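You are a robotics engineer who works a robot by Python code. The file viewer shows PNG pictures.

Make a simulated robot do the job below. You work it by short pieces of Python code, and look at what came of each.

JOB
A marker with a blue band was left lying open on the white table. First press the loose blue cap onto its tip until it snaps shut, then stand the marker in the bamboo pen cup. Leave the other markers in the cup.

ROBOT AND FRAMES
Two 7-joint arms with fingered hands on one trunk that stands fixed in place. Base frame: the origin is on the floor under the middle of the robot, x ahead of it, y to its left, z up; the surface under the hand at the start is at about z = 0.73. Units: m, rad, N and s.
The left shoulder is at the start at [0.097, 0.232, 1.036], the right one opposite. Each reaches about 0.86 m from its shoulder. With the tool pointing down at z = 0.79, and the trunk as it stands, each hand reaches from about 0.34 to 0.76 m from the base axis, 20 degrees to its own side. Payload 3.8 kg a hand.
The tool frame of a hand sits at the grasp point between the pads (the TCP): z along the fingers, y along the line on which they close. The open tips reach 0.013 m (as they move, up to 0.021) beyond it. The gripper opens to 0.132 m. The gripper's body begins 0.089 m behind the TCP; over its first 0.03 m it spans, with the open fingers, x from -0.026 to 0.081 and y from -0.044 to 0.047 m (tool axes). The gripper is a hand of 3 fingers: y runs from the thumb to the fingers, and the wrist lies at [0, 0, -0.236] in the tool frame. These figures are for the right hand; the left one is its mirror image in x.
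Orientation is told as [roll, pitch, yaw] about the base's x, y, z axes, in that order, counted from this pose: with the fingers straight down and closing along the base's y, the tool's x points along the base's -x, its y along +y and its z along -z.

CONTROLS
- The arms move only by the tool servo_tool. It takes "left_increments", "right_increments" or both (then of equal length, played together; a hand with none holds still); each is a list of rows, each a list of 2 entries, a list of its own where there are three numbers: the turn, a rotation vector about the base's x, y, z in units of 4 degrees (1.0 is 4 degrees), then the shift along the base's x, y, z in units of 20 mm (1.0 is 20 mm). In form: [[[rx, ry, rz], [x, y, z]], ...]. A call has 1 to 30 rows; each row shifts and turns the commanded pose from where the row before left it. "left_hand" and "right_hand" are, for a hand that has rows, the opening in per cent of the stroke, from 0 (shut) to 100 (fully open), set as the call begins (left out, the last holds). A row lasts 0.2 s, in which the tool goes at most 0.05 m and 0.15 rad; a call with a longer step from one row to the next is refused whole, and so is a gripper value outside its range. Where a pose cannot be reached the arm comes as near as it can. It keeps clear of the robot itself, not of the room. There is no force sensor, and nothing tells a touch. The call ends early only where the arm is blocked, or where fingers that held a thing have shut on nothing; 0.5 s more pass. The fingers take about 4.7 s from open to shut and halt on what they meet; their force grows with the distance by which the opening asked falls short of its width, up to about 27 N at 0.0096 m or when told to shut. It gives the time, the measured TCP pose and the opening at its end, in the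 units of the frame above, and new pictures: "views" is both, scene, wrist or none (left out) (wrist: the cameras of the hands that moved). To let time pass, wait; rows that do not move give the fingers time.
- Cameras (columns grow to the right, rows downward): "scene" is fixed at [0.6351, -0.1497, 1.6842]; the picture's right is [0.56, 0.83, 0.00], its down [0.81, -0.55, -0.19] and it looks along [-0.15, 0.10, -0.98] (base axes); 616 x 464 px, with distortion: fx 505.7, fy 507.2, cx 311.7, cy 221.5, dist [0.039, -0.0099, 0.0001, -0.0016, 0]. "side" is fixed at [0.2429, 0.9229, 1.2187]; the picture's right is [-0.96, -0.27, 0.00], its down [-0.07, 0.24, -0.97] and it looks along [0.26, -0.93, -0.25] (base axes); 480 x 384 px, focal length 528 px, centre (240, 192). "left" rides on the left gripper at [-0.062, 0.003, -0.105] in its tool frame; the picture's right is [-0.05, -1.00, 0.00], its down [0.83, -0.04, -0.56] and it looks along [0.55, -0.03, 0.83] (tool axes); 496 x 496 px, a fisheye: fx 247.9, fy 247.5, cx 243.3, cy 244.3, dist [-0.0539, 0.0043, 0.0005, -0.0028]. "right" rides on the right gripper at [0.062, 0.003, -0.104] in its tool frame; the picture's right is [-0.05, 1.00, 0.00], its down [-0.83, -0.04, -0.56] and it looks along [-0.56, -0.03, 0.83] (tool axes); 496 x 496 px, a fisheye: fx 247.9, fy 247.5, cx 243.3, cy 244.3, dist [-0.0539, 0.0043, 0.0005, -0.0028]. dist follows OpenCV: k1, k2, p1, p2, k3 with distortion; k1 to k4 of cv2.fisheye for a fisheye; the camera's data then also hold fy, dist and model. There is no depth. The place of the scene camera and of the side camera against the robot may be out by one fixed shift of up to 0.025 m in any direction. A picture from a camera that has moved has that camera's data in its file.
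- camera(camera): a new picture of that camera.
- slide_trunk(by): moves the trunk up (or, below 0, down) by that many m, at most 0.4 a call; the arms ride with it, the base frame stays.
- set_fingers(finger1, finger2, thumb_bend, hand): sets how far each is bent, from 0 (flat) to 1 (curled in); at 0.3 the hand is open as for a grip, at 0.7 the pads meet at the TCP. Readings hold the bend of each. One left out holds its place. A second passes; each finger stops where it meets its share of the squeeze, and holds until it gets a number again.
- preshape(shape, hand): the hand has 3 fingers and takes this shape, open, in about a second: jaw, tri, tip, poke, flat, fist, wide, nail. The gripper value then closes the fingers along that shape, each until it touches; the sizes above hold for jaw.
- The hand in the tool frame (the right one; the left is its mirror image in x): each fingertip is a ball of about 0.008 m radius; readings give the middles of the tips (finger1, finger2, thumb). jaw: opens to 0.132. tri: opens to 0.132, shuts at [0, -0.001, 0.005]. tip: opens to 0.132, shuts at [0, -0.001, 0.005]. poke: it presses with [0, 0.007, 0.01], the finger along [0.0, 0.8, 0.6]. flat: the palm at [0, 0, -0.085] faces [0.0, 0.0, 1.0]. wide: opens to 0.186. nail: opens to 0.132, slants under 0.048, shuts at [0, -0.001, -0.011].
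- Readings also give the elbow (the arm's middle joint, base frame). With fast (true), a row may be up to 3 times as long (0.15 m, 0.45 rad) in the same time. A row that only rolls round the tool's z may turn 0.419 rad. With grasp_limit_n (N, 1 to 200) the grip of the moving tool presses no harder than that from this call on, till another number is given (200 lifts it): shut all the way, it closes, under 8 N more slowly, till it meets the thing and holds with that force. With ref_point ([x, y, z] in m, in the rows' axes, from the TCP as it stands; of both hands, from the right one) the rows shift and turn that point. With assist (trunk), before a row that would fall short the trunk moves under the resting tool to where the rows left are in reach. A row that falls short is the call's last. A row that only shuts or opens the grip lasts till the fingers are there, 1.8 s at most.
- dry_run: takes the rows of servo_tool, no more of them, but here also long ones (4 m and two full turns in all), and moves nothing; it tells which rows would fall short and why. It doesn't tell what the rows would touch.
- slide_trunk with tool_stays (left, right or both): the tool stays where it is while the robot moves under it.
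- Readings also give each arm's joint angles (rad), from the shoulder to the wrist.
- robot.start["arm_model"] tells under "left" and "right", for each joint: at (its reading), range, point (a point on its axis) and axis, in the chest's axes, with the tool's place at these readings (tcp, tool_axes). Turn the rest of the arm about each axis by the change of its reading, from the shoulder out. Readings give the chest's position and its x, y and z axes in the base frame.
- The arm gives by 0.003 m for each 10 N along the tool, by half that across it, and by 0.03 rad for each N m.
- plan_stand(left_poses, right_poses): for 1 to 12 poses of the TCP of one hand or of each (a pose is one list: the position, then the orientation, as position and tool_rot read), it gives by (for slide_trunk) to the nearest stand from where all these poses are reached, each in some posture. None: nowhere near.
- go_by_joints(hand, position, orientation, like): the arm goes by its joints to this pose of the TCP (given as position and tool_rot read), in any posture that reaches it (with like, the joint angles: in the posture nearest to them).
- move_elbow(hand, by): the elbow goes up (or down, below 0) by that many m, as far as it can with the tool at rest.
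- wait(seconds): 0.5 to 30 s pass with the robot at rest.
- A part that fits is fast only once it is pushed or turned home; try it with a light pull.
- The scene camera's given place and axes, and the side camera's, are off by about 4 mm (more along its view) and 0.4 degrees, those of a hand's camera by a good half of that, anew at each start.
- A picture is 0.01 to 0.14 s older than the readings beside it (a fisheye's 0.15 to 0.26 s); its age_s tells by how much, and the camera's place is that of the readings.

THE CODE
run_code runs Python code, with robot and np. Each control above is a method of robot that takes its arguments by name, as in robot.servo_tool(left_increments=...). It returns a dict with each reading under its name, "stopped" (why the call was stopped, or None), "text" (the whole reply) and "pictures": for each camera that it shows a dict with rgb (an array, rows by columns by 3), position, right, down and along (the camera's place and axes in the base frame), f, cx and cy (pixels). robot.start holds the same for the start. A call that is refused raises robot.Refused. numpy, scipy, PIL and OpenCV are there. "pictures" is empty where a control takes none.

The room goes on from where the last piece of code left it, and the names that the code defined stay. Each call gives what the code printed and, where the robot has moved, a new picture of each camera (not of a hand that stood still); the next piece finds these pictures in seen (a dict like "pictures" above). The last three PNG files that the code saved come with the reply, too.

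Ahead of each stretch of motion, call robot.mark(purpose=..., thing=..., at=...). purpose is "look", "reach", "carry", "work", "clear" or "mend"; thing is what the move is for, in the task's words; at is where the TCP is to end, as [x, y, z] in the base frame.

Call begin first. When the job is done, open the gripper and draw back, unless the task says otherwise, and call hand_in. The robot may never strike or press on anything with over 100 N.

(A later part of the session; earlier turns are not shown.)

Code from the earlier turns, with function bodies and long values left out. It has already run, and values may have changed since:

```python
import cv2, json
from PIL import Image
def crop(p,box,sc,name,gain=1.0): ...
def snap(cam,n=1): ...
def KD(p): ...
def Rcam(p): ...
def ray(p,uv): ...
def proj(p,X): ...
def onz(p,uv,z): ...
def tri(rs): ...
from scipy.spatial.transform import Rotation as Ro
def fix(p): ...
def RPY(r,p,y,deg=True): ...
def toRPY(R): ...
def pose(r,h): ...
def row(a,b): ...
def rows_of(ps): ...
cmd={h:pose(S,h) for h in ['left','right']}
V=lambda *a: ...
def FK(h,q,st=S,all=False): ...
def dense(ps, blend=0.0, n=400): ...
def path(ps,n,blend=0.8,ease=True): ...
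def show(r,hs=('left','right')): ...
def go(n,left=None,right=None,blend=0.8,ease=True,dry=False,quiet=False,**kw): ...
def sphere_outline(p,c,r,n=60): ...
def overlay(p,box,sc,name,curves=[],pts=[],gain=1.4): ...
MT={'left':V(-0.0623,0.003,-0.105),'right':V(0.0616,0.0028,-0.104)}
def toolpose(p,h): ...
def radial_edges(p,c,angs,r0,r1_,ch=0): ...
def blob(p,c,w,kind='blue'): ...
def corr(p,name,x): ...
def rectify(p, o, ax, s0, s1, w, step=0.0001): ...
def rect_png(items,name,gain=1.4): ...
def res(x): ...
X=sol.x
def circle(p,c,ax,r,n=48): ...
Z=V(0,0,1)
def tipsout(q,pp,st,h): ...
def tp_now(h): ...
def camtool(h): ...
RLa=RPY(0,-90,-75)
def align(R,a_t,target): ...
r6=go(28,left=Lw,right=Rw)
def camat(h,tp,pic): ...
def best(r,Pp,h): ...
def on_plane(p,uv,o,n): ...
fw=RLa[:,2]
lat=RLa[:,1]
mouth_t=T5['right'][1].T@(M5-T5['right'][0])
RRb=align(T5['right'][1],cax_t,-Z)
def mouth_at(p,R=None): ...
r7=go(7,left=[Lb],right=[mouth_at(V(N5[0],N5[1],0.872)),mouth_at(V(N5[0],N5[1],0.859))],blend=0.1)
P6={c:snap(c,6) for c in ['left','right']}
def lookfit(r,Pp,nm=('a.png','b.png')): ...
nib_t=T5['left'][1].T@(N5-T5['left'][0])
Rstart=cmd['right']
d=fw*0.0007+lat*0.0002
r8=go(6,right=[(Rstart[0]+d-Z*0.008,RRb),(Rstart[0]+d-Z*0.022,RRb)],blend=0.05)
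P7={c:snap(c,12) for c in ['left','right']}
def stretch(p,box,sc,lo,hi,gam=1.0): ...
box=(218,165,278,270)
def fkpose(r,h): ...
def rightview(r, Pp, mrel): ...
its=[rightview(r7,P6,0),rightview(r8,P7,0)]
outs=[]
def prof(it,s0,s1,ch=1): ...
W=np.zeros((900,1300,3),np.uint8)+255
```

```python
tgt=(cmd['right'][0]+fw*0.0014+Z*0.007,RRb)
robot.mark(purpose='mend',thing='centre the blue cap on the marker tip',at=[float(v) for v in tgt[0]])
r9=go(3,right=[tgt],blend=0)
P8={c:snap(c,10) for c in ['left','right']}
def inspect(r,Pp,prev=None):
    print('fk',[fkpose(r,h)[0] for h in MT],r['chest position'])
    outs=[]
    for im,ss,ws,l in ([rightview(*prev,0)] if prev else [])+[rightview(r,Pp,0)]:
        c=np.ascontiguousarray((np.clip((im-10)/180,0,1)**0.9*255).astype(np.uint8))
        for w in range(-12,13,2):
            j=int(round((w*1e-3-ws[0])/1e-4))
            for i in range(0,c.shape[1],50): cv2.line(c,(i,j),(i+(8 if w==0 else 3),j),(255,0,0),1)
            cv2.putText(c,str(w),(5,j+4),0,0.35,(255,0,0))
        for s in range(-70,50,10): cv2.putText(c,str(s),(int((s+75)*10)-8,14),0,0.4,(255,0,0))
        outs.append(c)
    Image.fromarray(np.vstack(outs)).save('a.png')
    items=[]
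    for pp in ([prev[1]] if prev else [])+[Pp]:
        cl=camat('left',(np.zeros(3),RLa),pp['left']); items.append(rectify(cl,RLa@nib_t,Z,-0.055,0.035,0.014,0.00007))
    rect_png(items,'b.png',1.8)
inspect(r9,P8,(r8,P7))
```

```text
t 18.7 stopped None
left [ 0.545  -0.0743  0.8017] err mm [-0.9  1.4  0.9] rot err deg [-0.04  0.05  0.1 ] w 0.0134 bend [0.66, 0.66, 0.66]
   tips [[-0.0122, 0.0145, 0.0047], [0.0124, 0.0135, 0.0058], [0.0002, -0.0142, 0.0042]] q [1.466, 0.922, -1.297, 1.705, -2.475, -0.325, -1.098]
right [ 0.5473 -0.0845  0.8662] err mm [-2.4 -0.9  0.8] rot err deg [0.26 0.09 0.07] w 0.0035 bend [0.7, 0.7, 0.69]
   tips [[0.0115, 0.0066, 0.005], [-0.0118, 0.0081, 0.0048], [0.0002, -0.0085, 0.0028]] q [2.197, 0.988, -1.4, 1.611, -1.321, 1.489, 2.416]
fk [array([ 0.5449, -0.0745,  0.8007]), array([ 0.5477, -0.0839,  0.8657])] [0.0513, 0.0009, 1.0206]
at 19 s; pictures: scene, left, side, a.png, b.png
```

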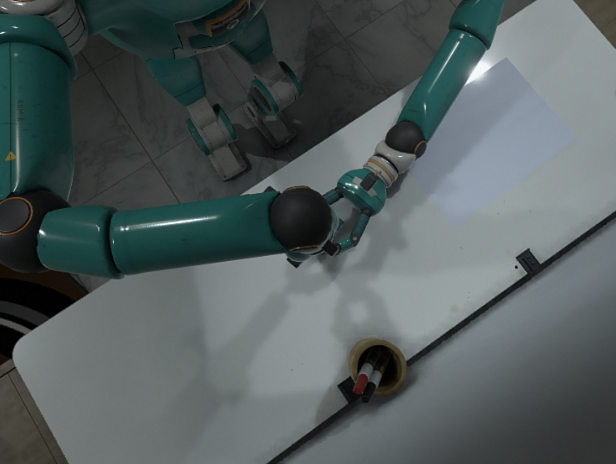

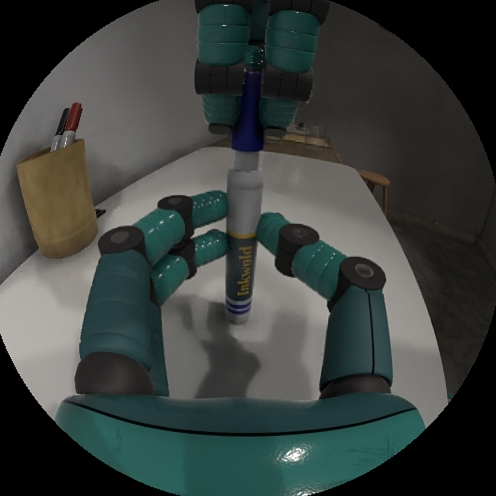

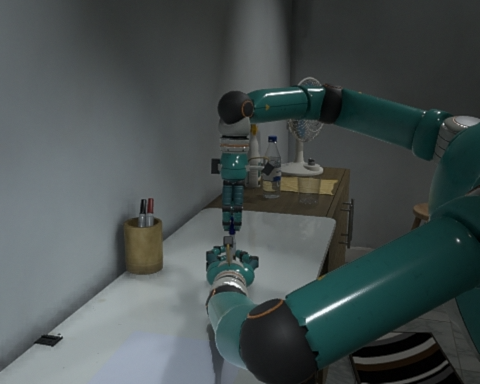

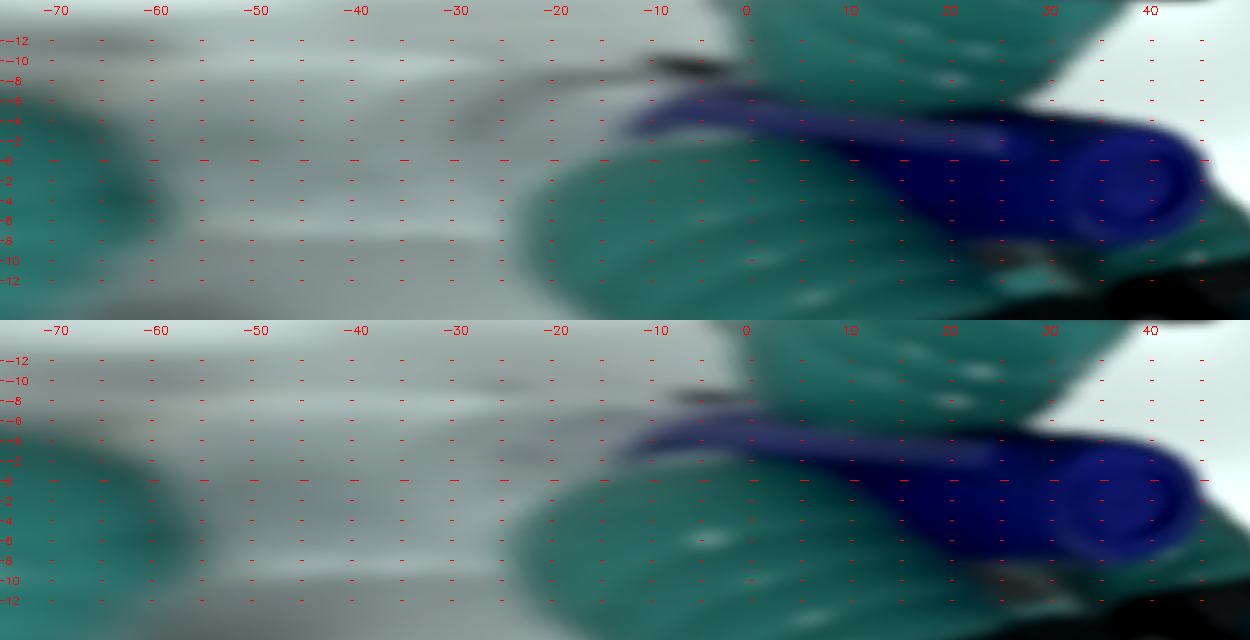

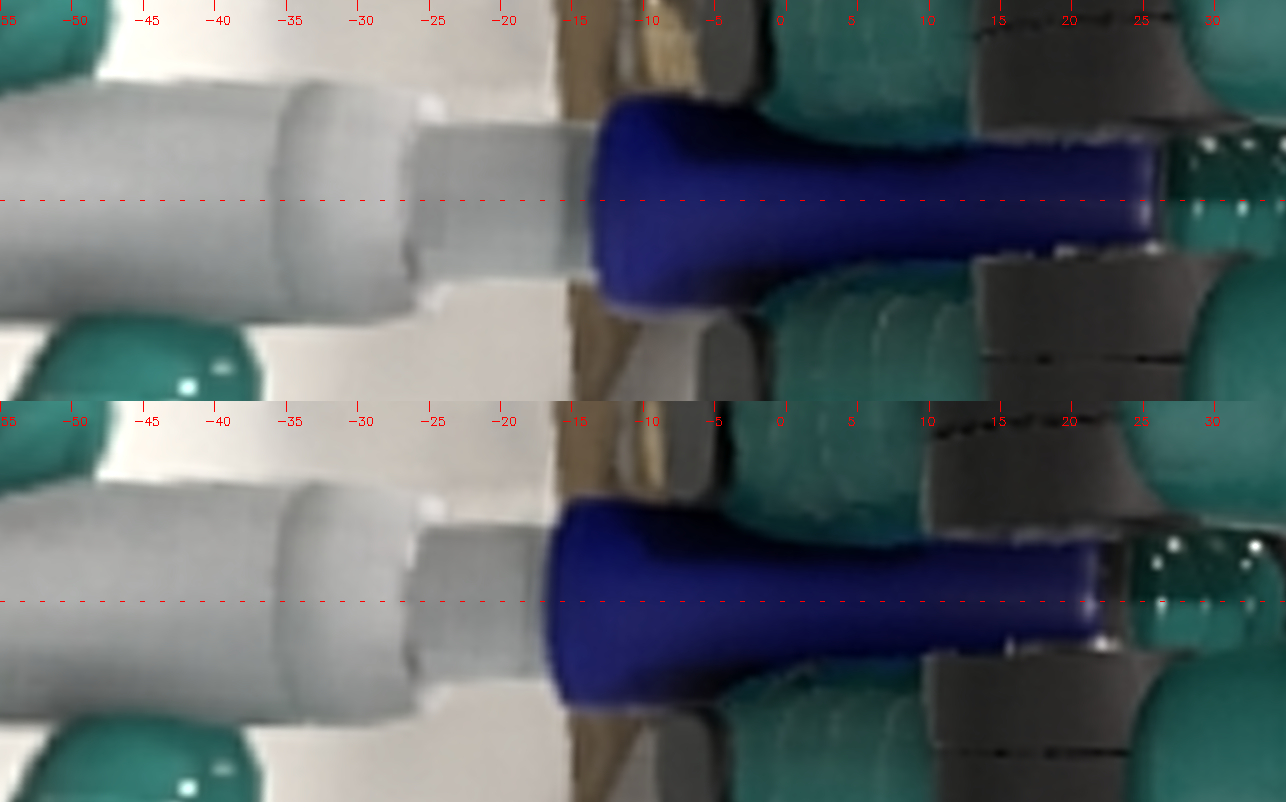

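```python
mo=cmd['right'][0]+RRb@mouth_t
RRc=Ro.from_rotvec(np.cross(Z,fw)*np.radians(2.7)).as_matrix()@RRb
w=[mouth_at(mo-Z*0.002+fw*0.0001,RRc),mouth_at(mo-Z*0.0175+fw*0.0003,RRc)]
robot.mark(purpose='work',thing='press the blue cap home on the marker',at=[float(v) for v in w[-1][0]])
r10=go(8,right=w,blend=0.08)
P9={c:snap(c,10) for c in ['left','right']}
inspect(r10,P9,(r9,P8))
```

```text
t 20.4 stopped None
left [ 0.5452 -0.074   0.8016] err mm [-0.7  1.7  0.8] rot err deg [-0.03  0.04  0.16] w 0.0134 bend [0.66, 0.66, 0.66]
   tips [[-0.0122, 0.0145, 0.0047], [0.0124, 0.0135, 0.0058], [0.0002, -0.0142, 0.0042]] q [1.466, 0.922, -1.297, 1.703, -2.475, -0.325, -1.096]
right [ 0.5484 -0.0855  0.8536] err mm [-1.7 -0.6  5.9] rot err deg [ 0.05 -0.26 -0.04] w 0.0038 bend [0.7, 0.7, 0.69]
   tips [[0.0115, 0.0066, 0.005], [-0.0118, 0.0081, 0.0048], [0.0002, -0.0085, 0.0028]] q [2.157, 1.005, -1.391, 1.623, -1.325, 1.442, 2.398]
fk [array([ 0.5455, -0.0741,  0.8007]), array([ 0.5485, -0.0839,  0.8526])] [0.0509, 0.0009, 1.0207]
at 20 s; pictures: scene, right, side, a.png, b.png
```

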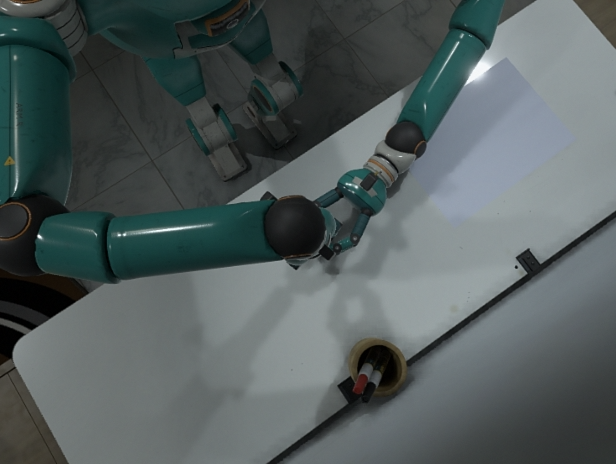

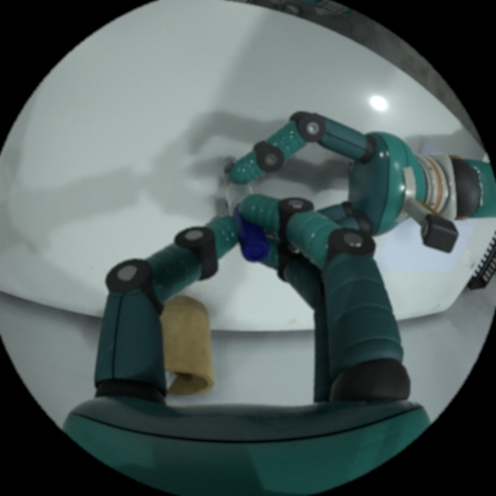

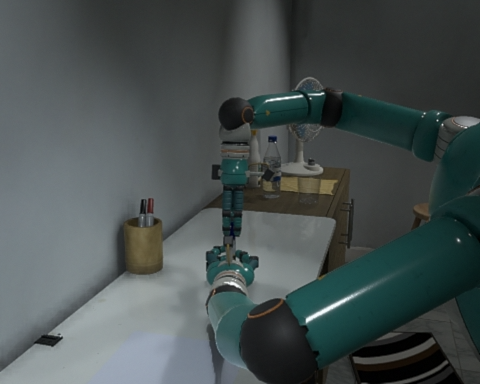

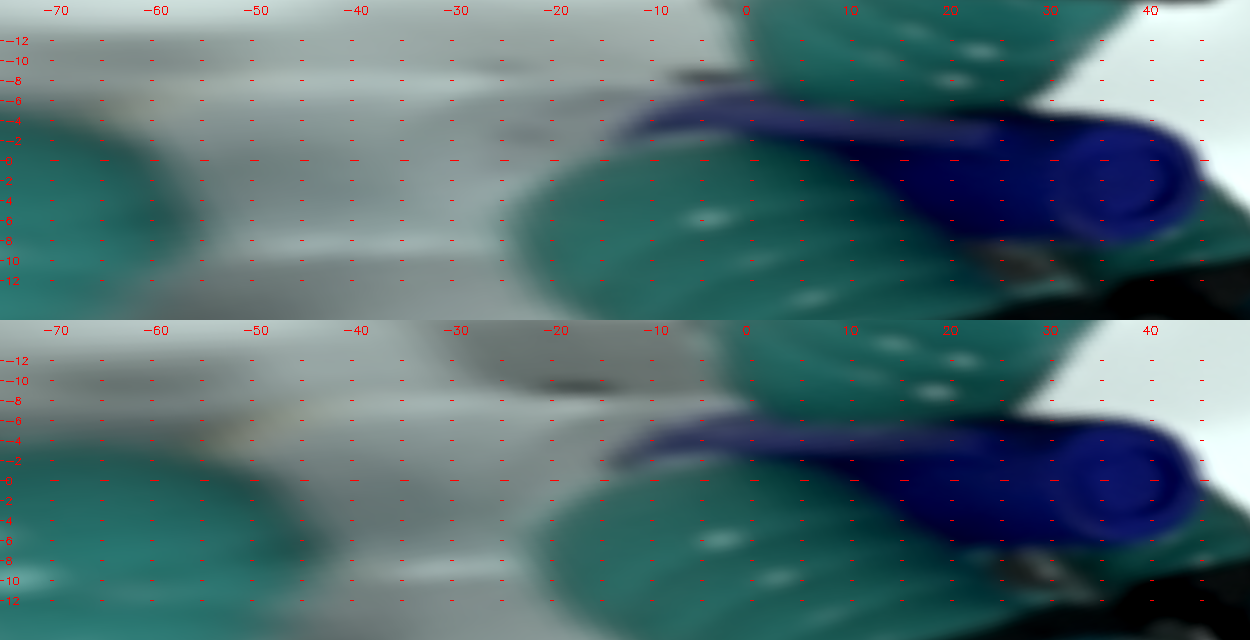

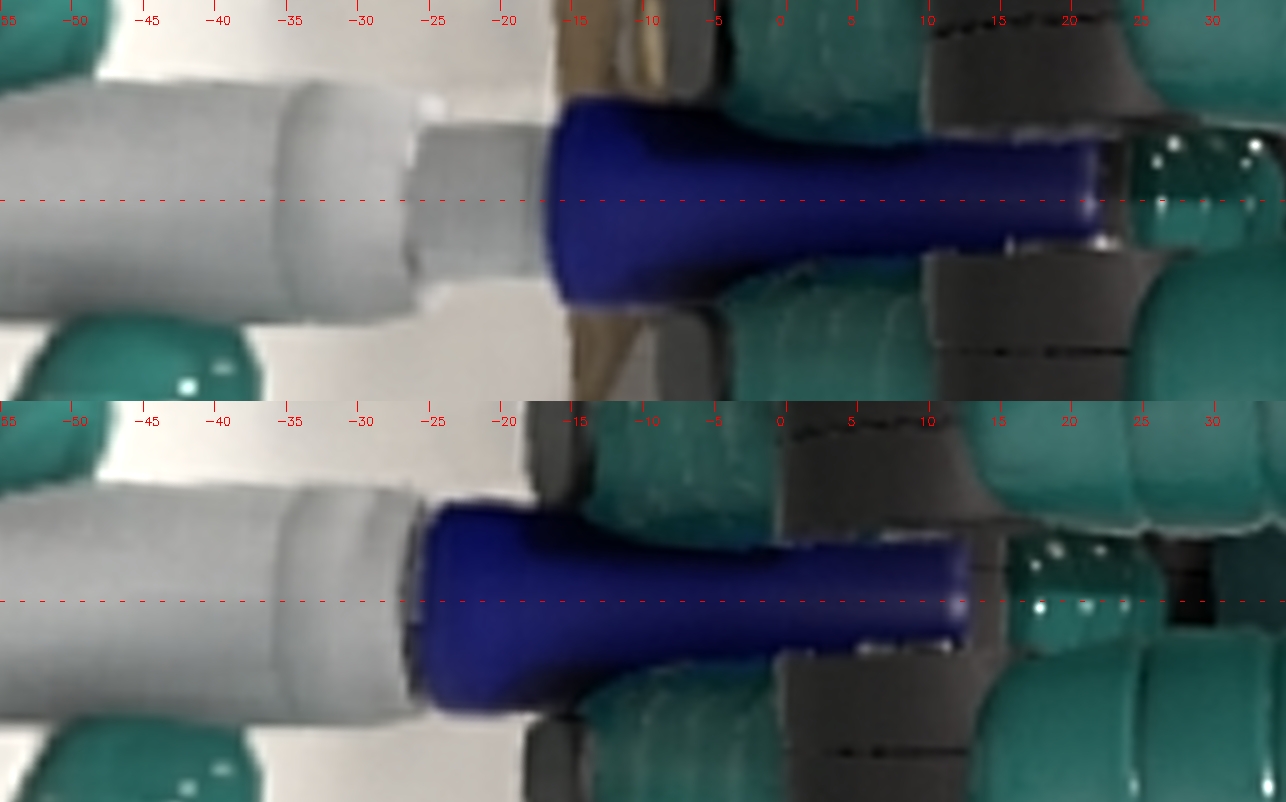

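```python
tgt=(cmd['right'][0]-Z*0.005,RRc)
robot.mark(purpose='work',thing='press the blue cap until it snaps shut',at=[float(v) for v in tgt[0]])
r11=go(4,right=[tgt],blend=0)
P10={c:snap(c,10) for c in ['left','right']}
inspect(r11,P10,(r10,P9))
Image.fromarray(np.hstack([stretch(Pp['left'],(218,135,274,195),12,0,190,0.8) for Pp in (P9,P10)])).save('c.png')
```

```text
t 21.3 stopped None
left [ 0.5452 -0.0739  0.8016] err mm [-0.7  1.8  0.8] rot err deg [0.03 0.05 0.16] w 0.0134 bend [0.66, 0.66, 0.66]
   tips [[-0.0122, 0.0145, 0.0047], [0.0124, 0.0135, 0.0058], [0.0002, -0.0142, 0.0042]] q [1.466, 0.922, -1.297, 1.702, -2.475, -0.325, -1.096]
right [ 0.5488 -0.0841  0.8525] err mm [-1.3  0.8  9.8] rot err deg [ 0.3  -0.55 -0.04] w 0.0037 bend [0.7, 0.7, 0.69]
   tips [[0.0122, 0.0071, 0.0036], [-0.0118, 0.0081, 0.0048], [0.0002, -0.0085, 0.0028]] q [2.152, 1.005, -1.389, 1.623, -1.326, 1.436, 2.396]
fk [array([ 0.5458, -0.0747,  0.801 ]), array([ 0.5487, -0.0839,  0.8516])] [0.0507, 0.0001, 1.021]
at 21 s; pictures: scene, left, side, a.png, b.png, c.png
```

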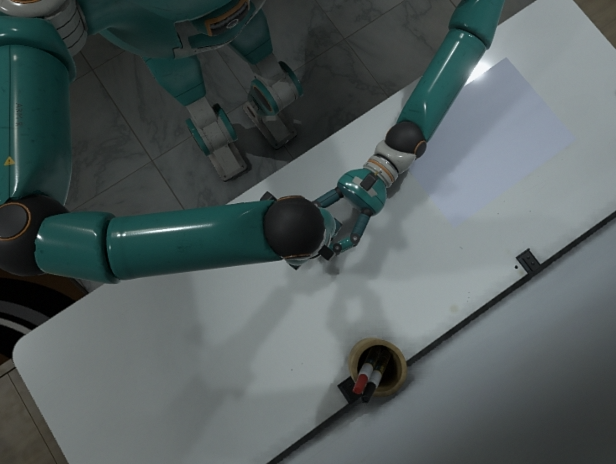

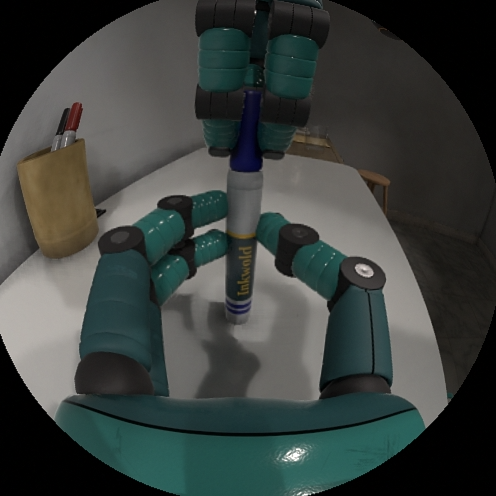

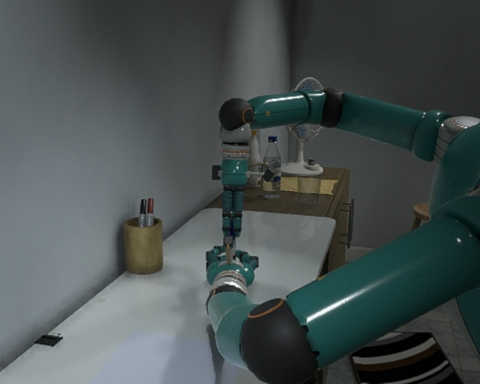

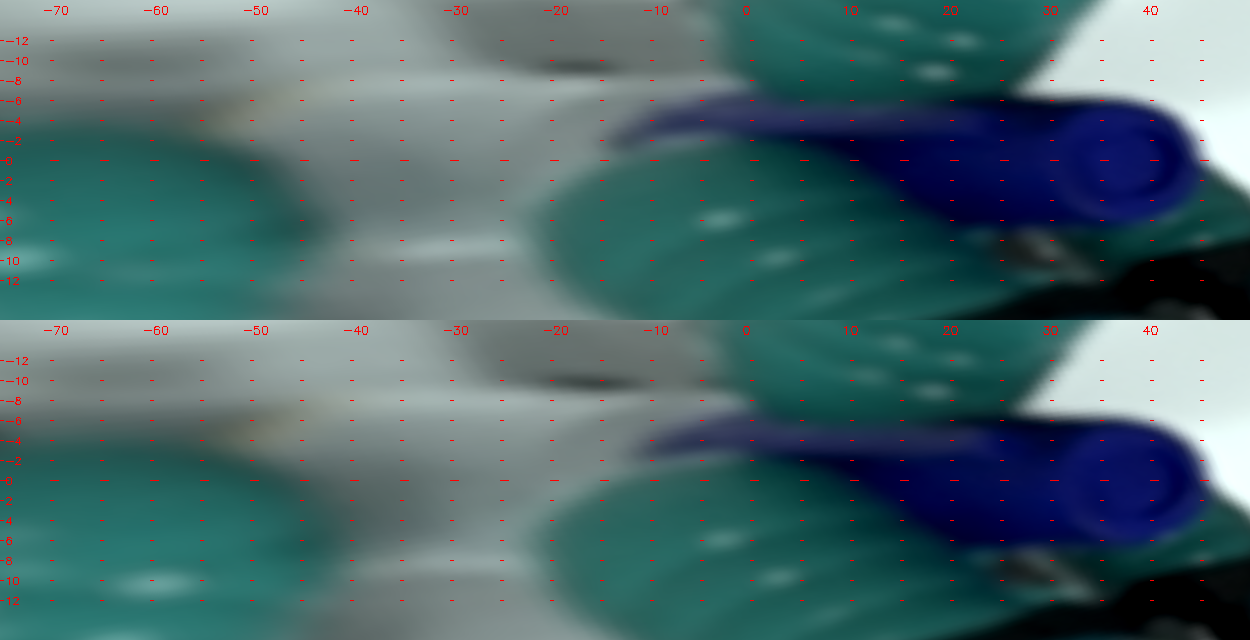

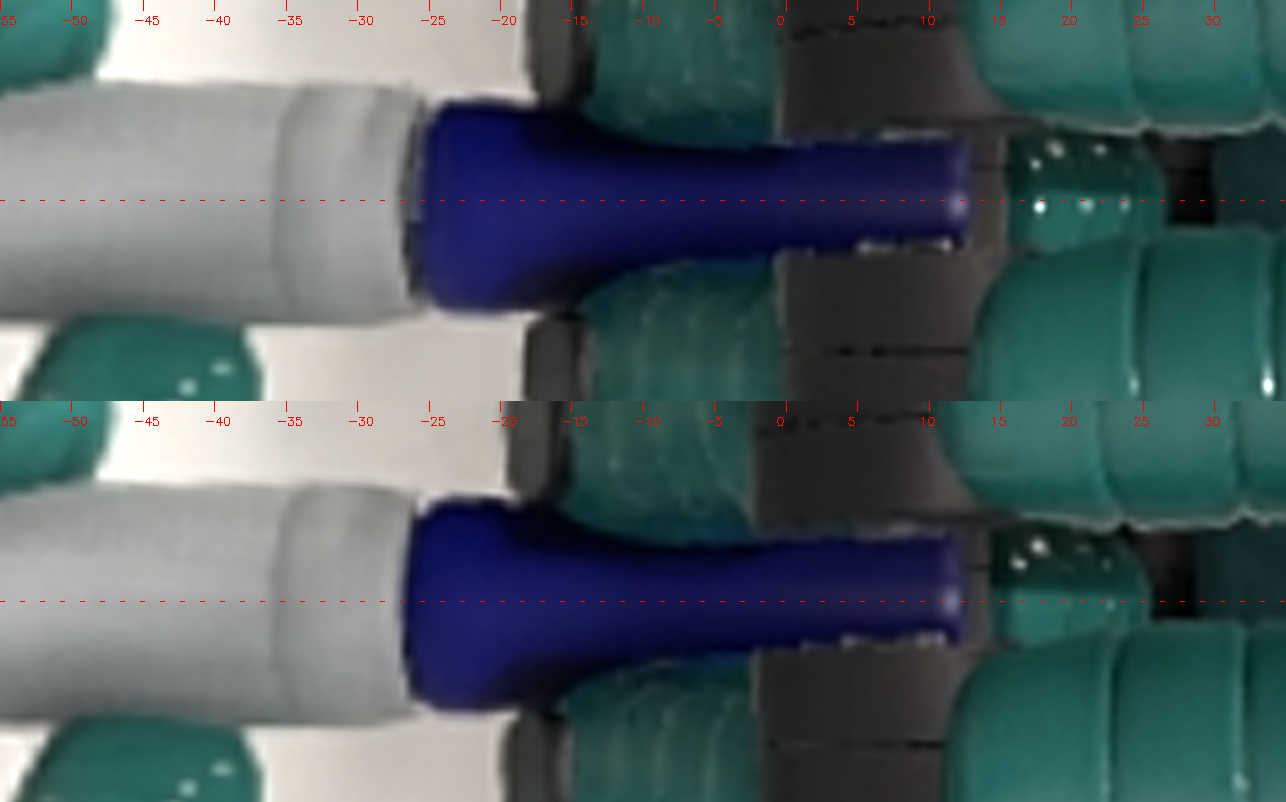

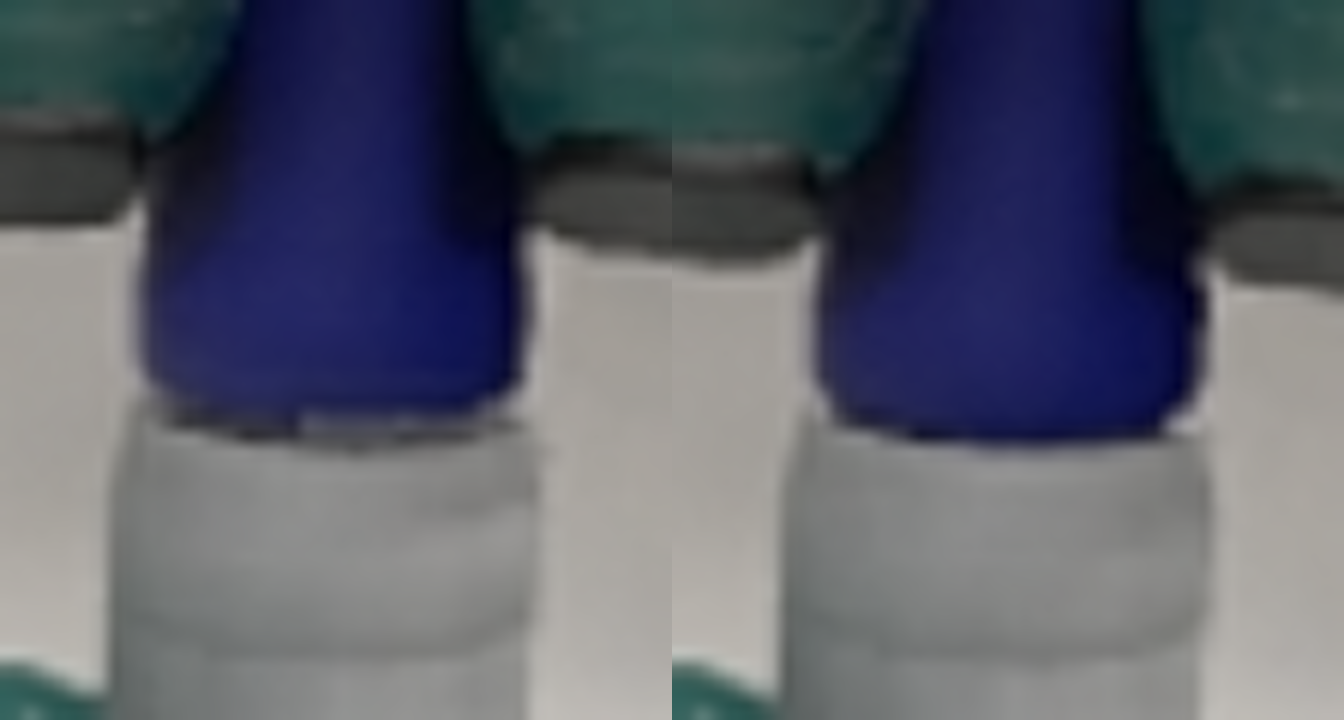

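```python
tgt=(cmd['right'][0]+Z*0.014,RRc)
robot.mark(purpose='work',thing='try the blue cap with a light pull',at=[float(v) for v in tgt[0]])
r12=go(5,right=[tgt],blend=0)
P11={c:snap(c,10) for c in ['left','right']}
inspect(r12,P11,(r11,P10))
Image.fromarray(np.hstack([stretch(Pp['left'],(222,82,274,195),9,0,190,0.8) for Pp in (P9,P10,P11)])).save('c.png')
def bgshift(a,b,box):
    x0,y0,x1,y1=box; A_=a['rgbf'][y0:y1,x0:x1].mean(2).astype(np.float32);B_=b['rgbf'][y0:y1,x0:x1].mean(2).astype(np.float32)
    return cv2.findTransformECC(A_,B_,np.eye(2,3,dtype=np.float32),cv2.MOTION_TRANSLATION)[1][:,2]
for nm,Pp in (('P6',P6),('P7',P7),('P9',P9),('P10',P10),('P11',P11)): print(nm,'cup shift in left picture vs unloaded',bgshift(P8['left'],Pp['left'],(35,135,110,265)))
```

```text
t 22.7 stopped None
left [ 0.5465 -0.0771  0.8018] err mm [ 0.6 -1.4  1. ] rot err deg [-0.21  0.02  0.04] w 0.0134 bend [0.66, 0.66, 0.66]
   tips [[-0.0122, 0.0145, 0.0047], [0.0124, 0.0135, 0.0058], [0.0002, -0.0142, 0.0042]] q [1.468, 0.922, -1.295, 1.705, -2.475, -0.325, -1.096]
right [ 0.5488 -0.0849  0.8558] err mm [-1.3 -0.  -0.9] rot err deg [-0.02 -0.22 -0.05] w 0.0034 bend [0.7, 0.7, 0.69]
   tips [[0.0121, 0.0082, 0.0052], [-0.0118, 0.0081, 0.0048], [0.0002, -0.0085, 0.0028]] q [2.159, 1.007, -1.386, 1.621, -1.319, 1.45, 2.396]
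fk [array([ 0.5447, -0.0762,  0.8027]), array([ 0.5473, -0.086 ,  0.8552])] [0.0504, -0.0005, 1.0207]
P6 cup shift in left picture vs unloaded [ 0.1497 -0.0642]
P7 cup shift in left picture vs unloaded [ 0.0274 -0.0677]
P9 cup shift in left picture vs unloaded [ 0.2765 -0.2416]
P10 cup shift in left picture vs unloaded [ 0.2191 -0.2487]
P11 cup shift in left picture vs unloaded [-0.0683  0.0365]
at 23 s; pictures: scene, right, left, side, a.png, b.png, c.png
```

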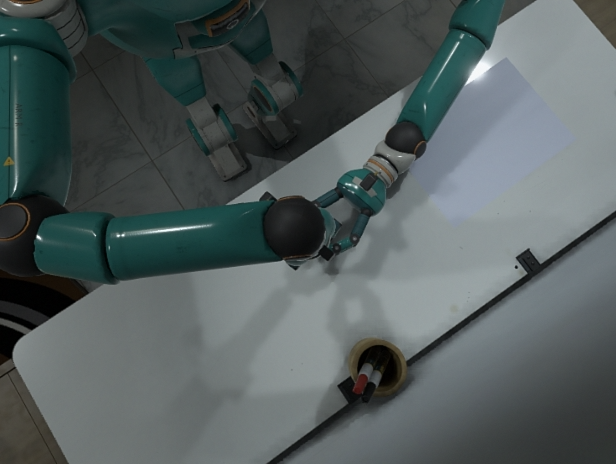

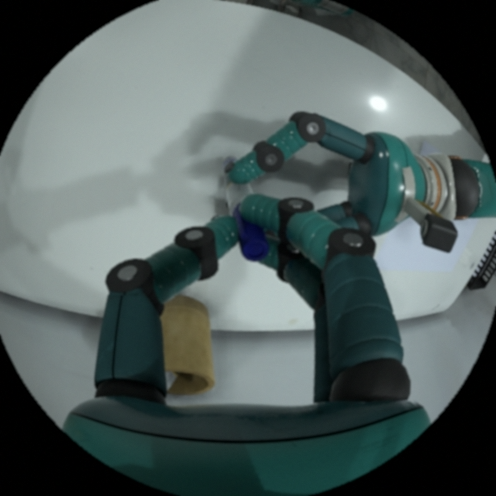

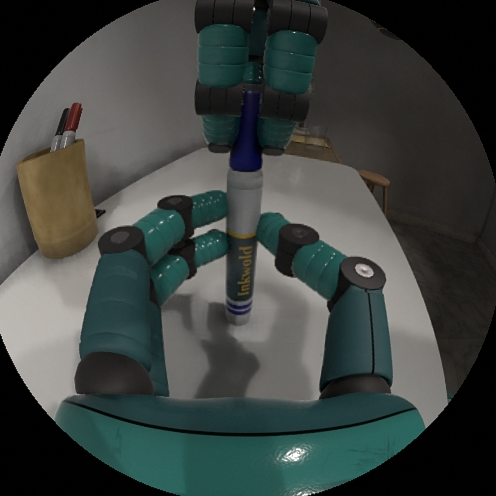

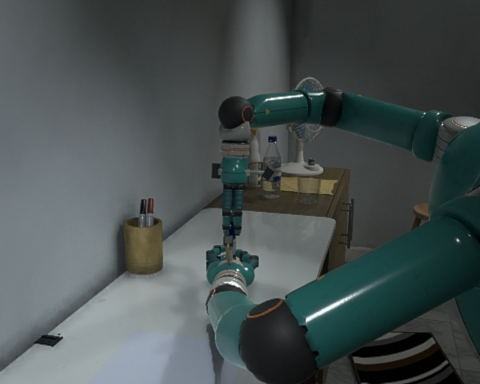

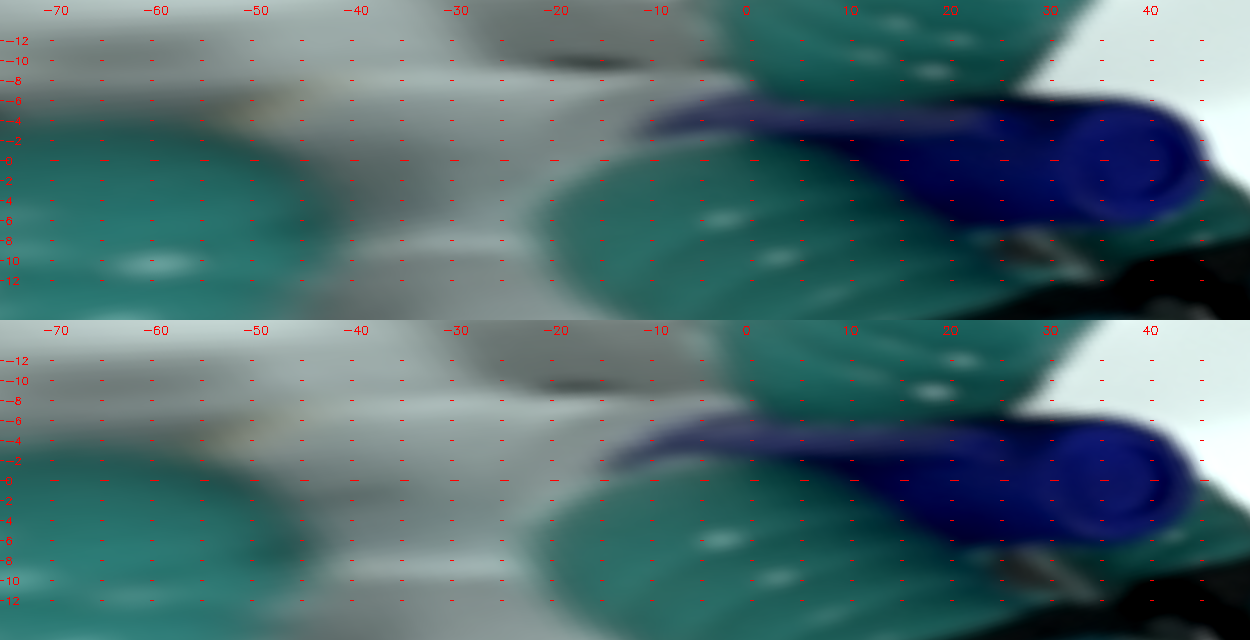

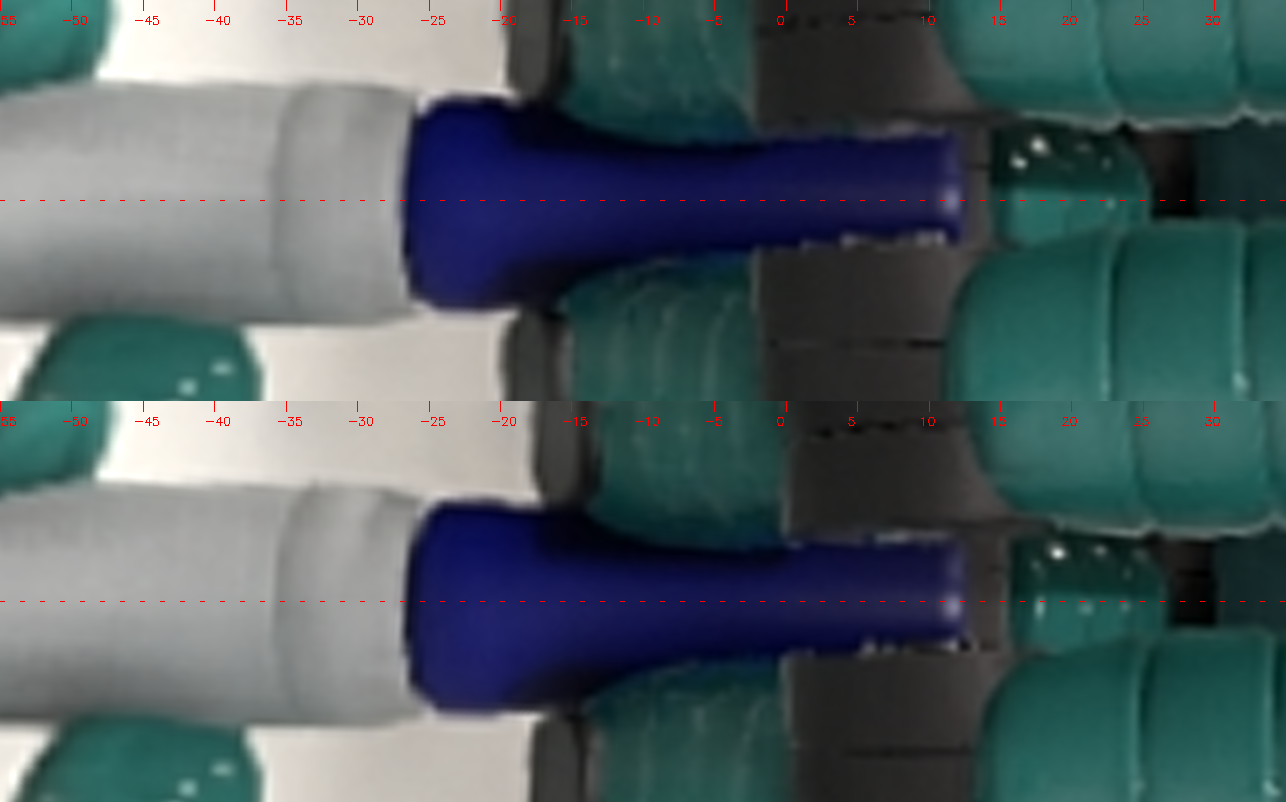

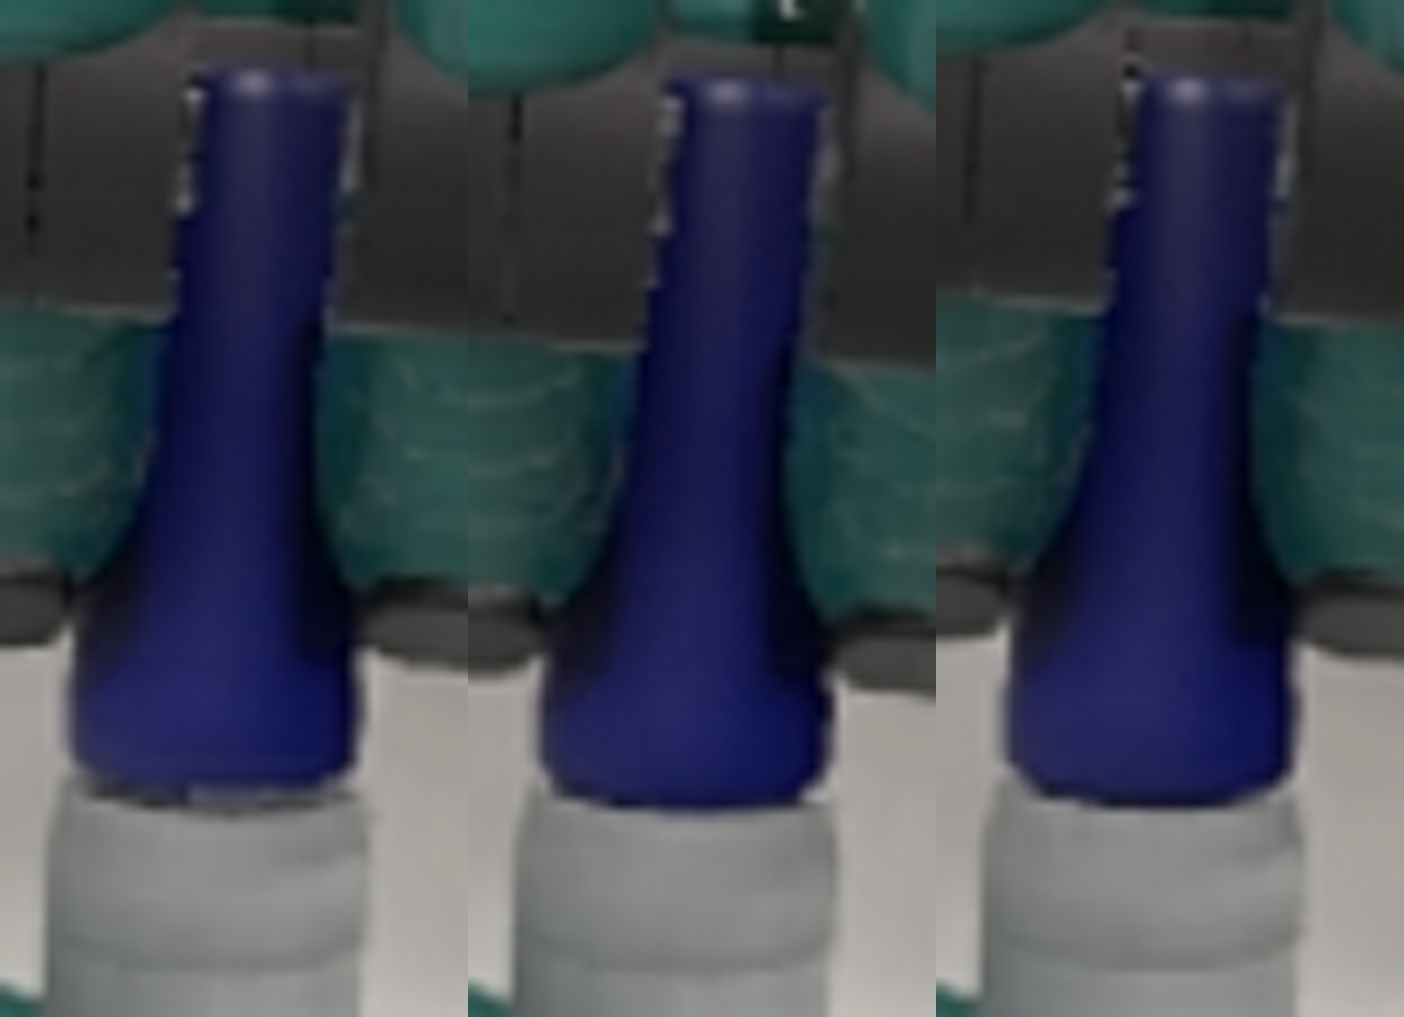

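```python
tgt=(cmd['right'][0]+Z*0.002,RRc)
robot.mark(purpose='work',thing='try the blue cap with a light pull',at=[float(v) for v in tgt[0]])
r13=go(2,right=[tgt],blend=0)
P12={c:snap(c,10) for c in ['left','right']}
inspect(r13,P12,(r12,P11))
Image.fromarray(np.hstack([stretch(Pp['left'],(222,82,274,195),9,0,190,0.8) for Pp in (P10,P11,P12)])).save('c.png')
for nm,box in (('cup',(35,135,110,265)),('right knuckles',(200,0,325,45)),('cap top',(246,85,259,100)),('cap mouth',(226,158,268,180)),('label',(228,228,256,320))): print(nm,bgshift(P11['left'],P12['left'],box))
```

```text
t 23.3 stopped None
left [ 0.5454 -0.0757  0.8047] err mm [-0.5  0.   3.9] rot err deg [-0.21  0.01 -0.13] w 0.0134 bend [0.66, 0.66, 0.66]
   tips [[-0.0122, 0.0145, 0.0047], [0.0124, 0.0135, 0.0058], [0.0002, -0.0142, 0.0042]] q [1.47, 0.922, -1.295, 1.705, -2.475, -0.326, -1.094]
right [ 0.5484 -0.0857  0.8582] err mm [-1.7 -0.8 -0.5] rot err deg [ 0.08 -0.37 -0.04] w 0.0033 bend [0.7, 0.7, 0.69]
   tips [[0.0122, 0.0072, 0.0045], [-0.0118, 0.0081, 0.0048], [0.0002, -0.0085, 0.0028]] q [2.162, 1.007, -1.384, 1.62, -1.318, 1.452, 2.396]
fk [array([ 0.545 , -0.0765,  0.804 ]), array([ 0.5477, -0.0855,  0.8574])] [0.0505, -0.0005, 1.0208]
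cup [-0.0105  1.4317]
right knuckles [-0.3137 -1.8482]
cap top [-0.3927 -0.4403]
cap mouth [-0.3438 -0.1671]
label [ 0.0418 -0.4801]
at 23 s; pictures: scene, side, a.png, b.png, c.png
```

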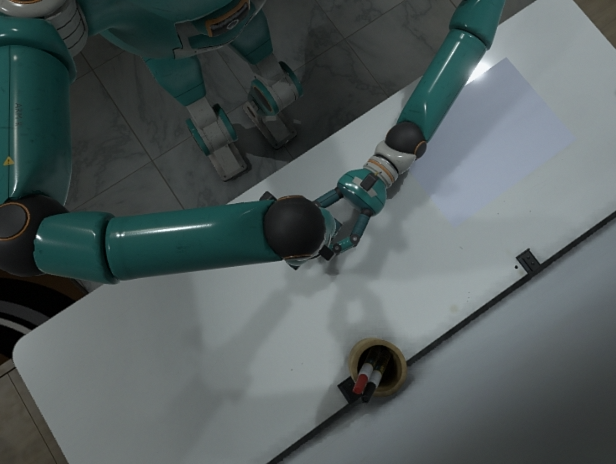

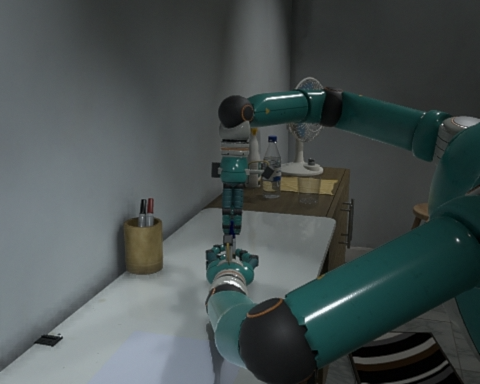

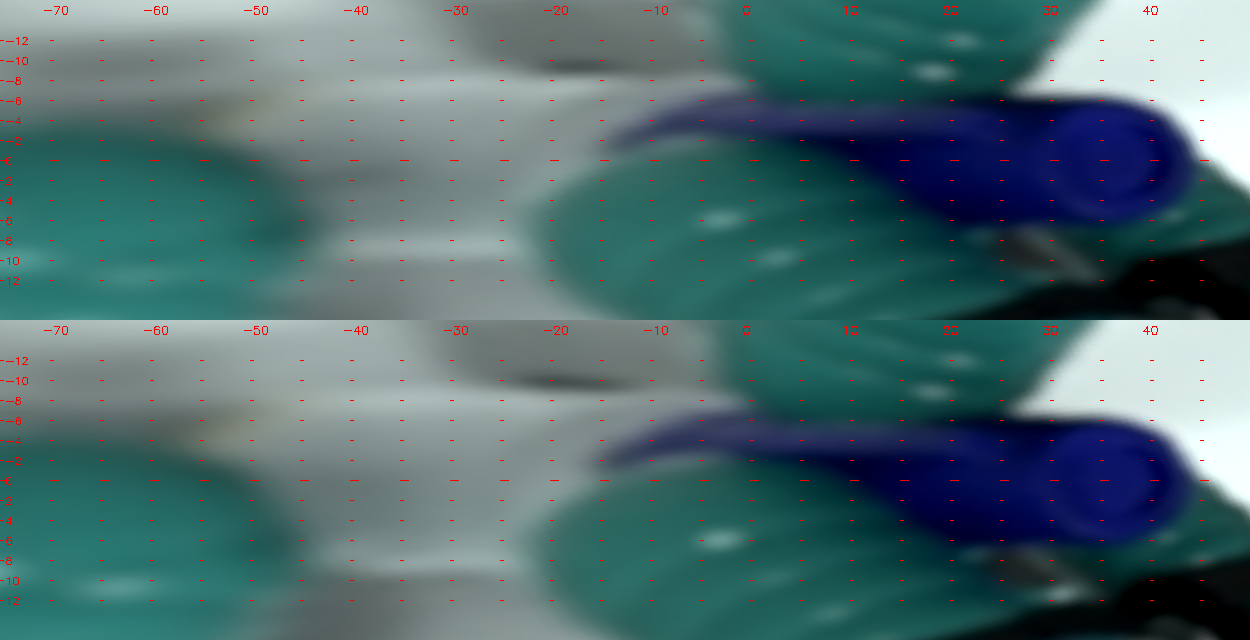

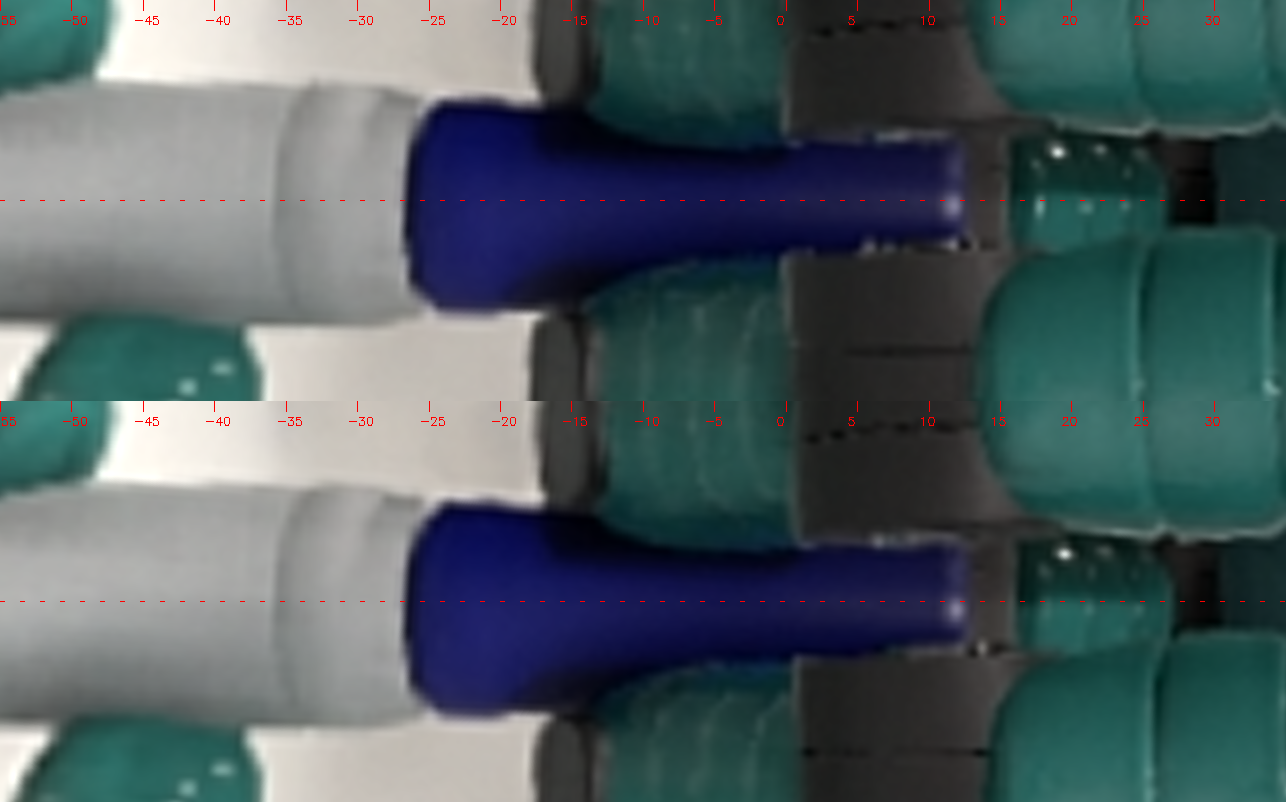

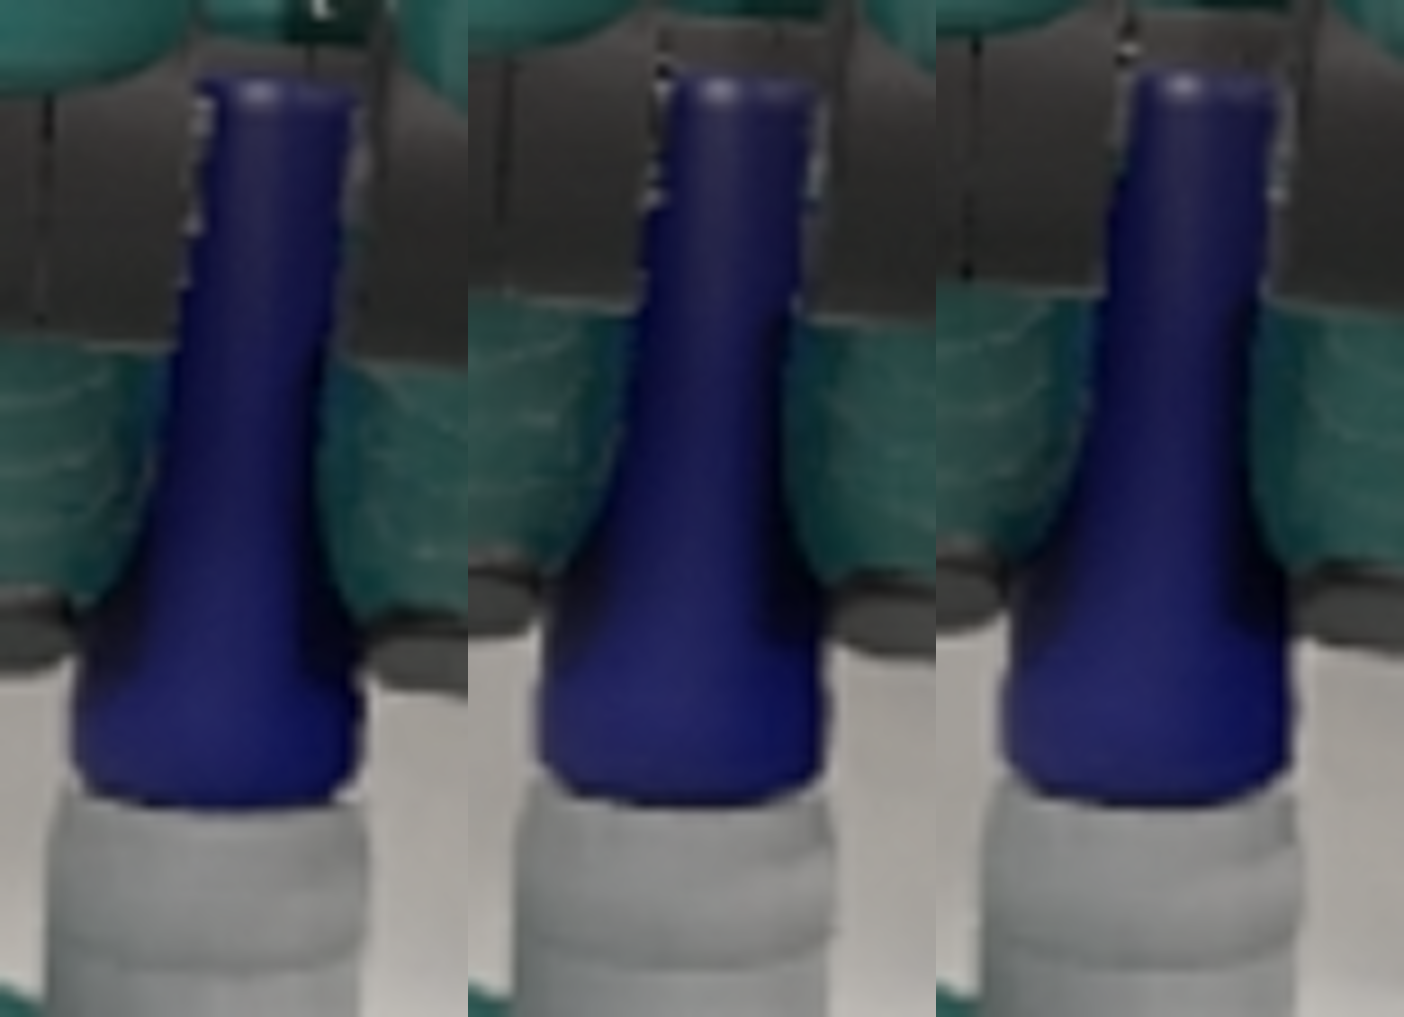

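```python
P12.update({c:snap(c,10) for c in ['scene','side']})
sc,sd=corr(P12['scene'],'scene',X),corr(P12['side'],'side',X)
T12={h:(np.mean([best(r13,P12,h)[0],best(r13,P12,h)[0],fkpose(r13,h)[0]],0),best(r13,P12,h)[1]) for h in MT}
cl,cr=camat('left',T12['left'],P12['left']),camat('right',T12['right'],P12['right'])
rim,e=tri([ray(sc,(379.5,368.3)),ray(sd,(143.0,222.5))]); print(rim,e)
red=tri([ray(sc,(357.2,390)),ray(sd,(150.5,198.5))])[0]; blk=tri([ray(sc,(365.3,398.2)),ray(sd,(143.3,199.5))])[0]; print(red,blk)
print('far edge',onz(sc,(480,308),.73),onz(sc,(300,438),.73))
foot=V(rim[0],rim[1],0.73)
cur=lambda q:[circle(q,rim,Z,.043),circle(q,rim,Z,.036),circle(q,foot,Z,.042)]
overlay(sc,(330,325,425,415),11,'a.png',cur(sc),gain=2.2)
overlay(cl,(5,90,125,270),6,'b.png',cur(cl),[proj(cl,red)[0],proj(cl,blk)[0]],gain=1.6)
Image.fromarray(stretch(P12['scene'],(330,325,425,415),11,0,90,0.6)).save('c.png')
```

```text
[ 0.7668 -0.1129  0.8386] [np.float64(0.0012911684471352092), np.float64(0.0012911684471353993)]
[ 0.7672 -0.1596  0.8824] [ 0.7838 -0.1564  0.8796]
far edge [0.8016 0.1043 0.73  ] [ 0.8    -0.2873  0.73  ]
at 23 s; pictures: a.png, b.png, c.png
```

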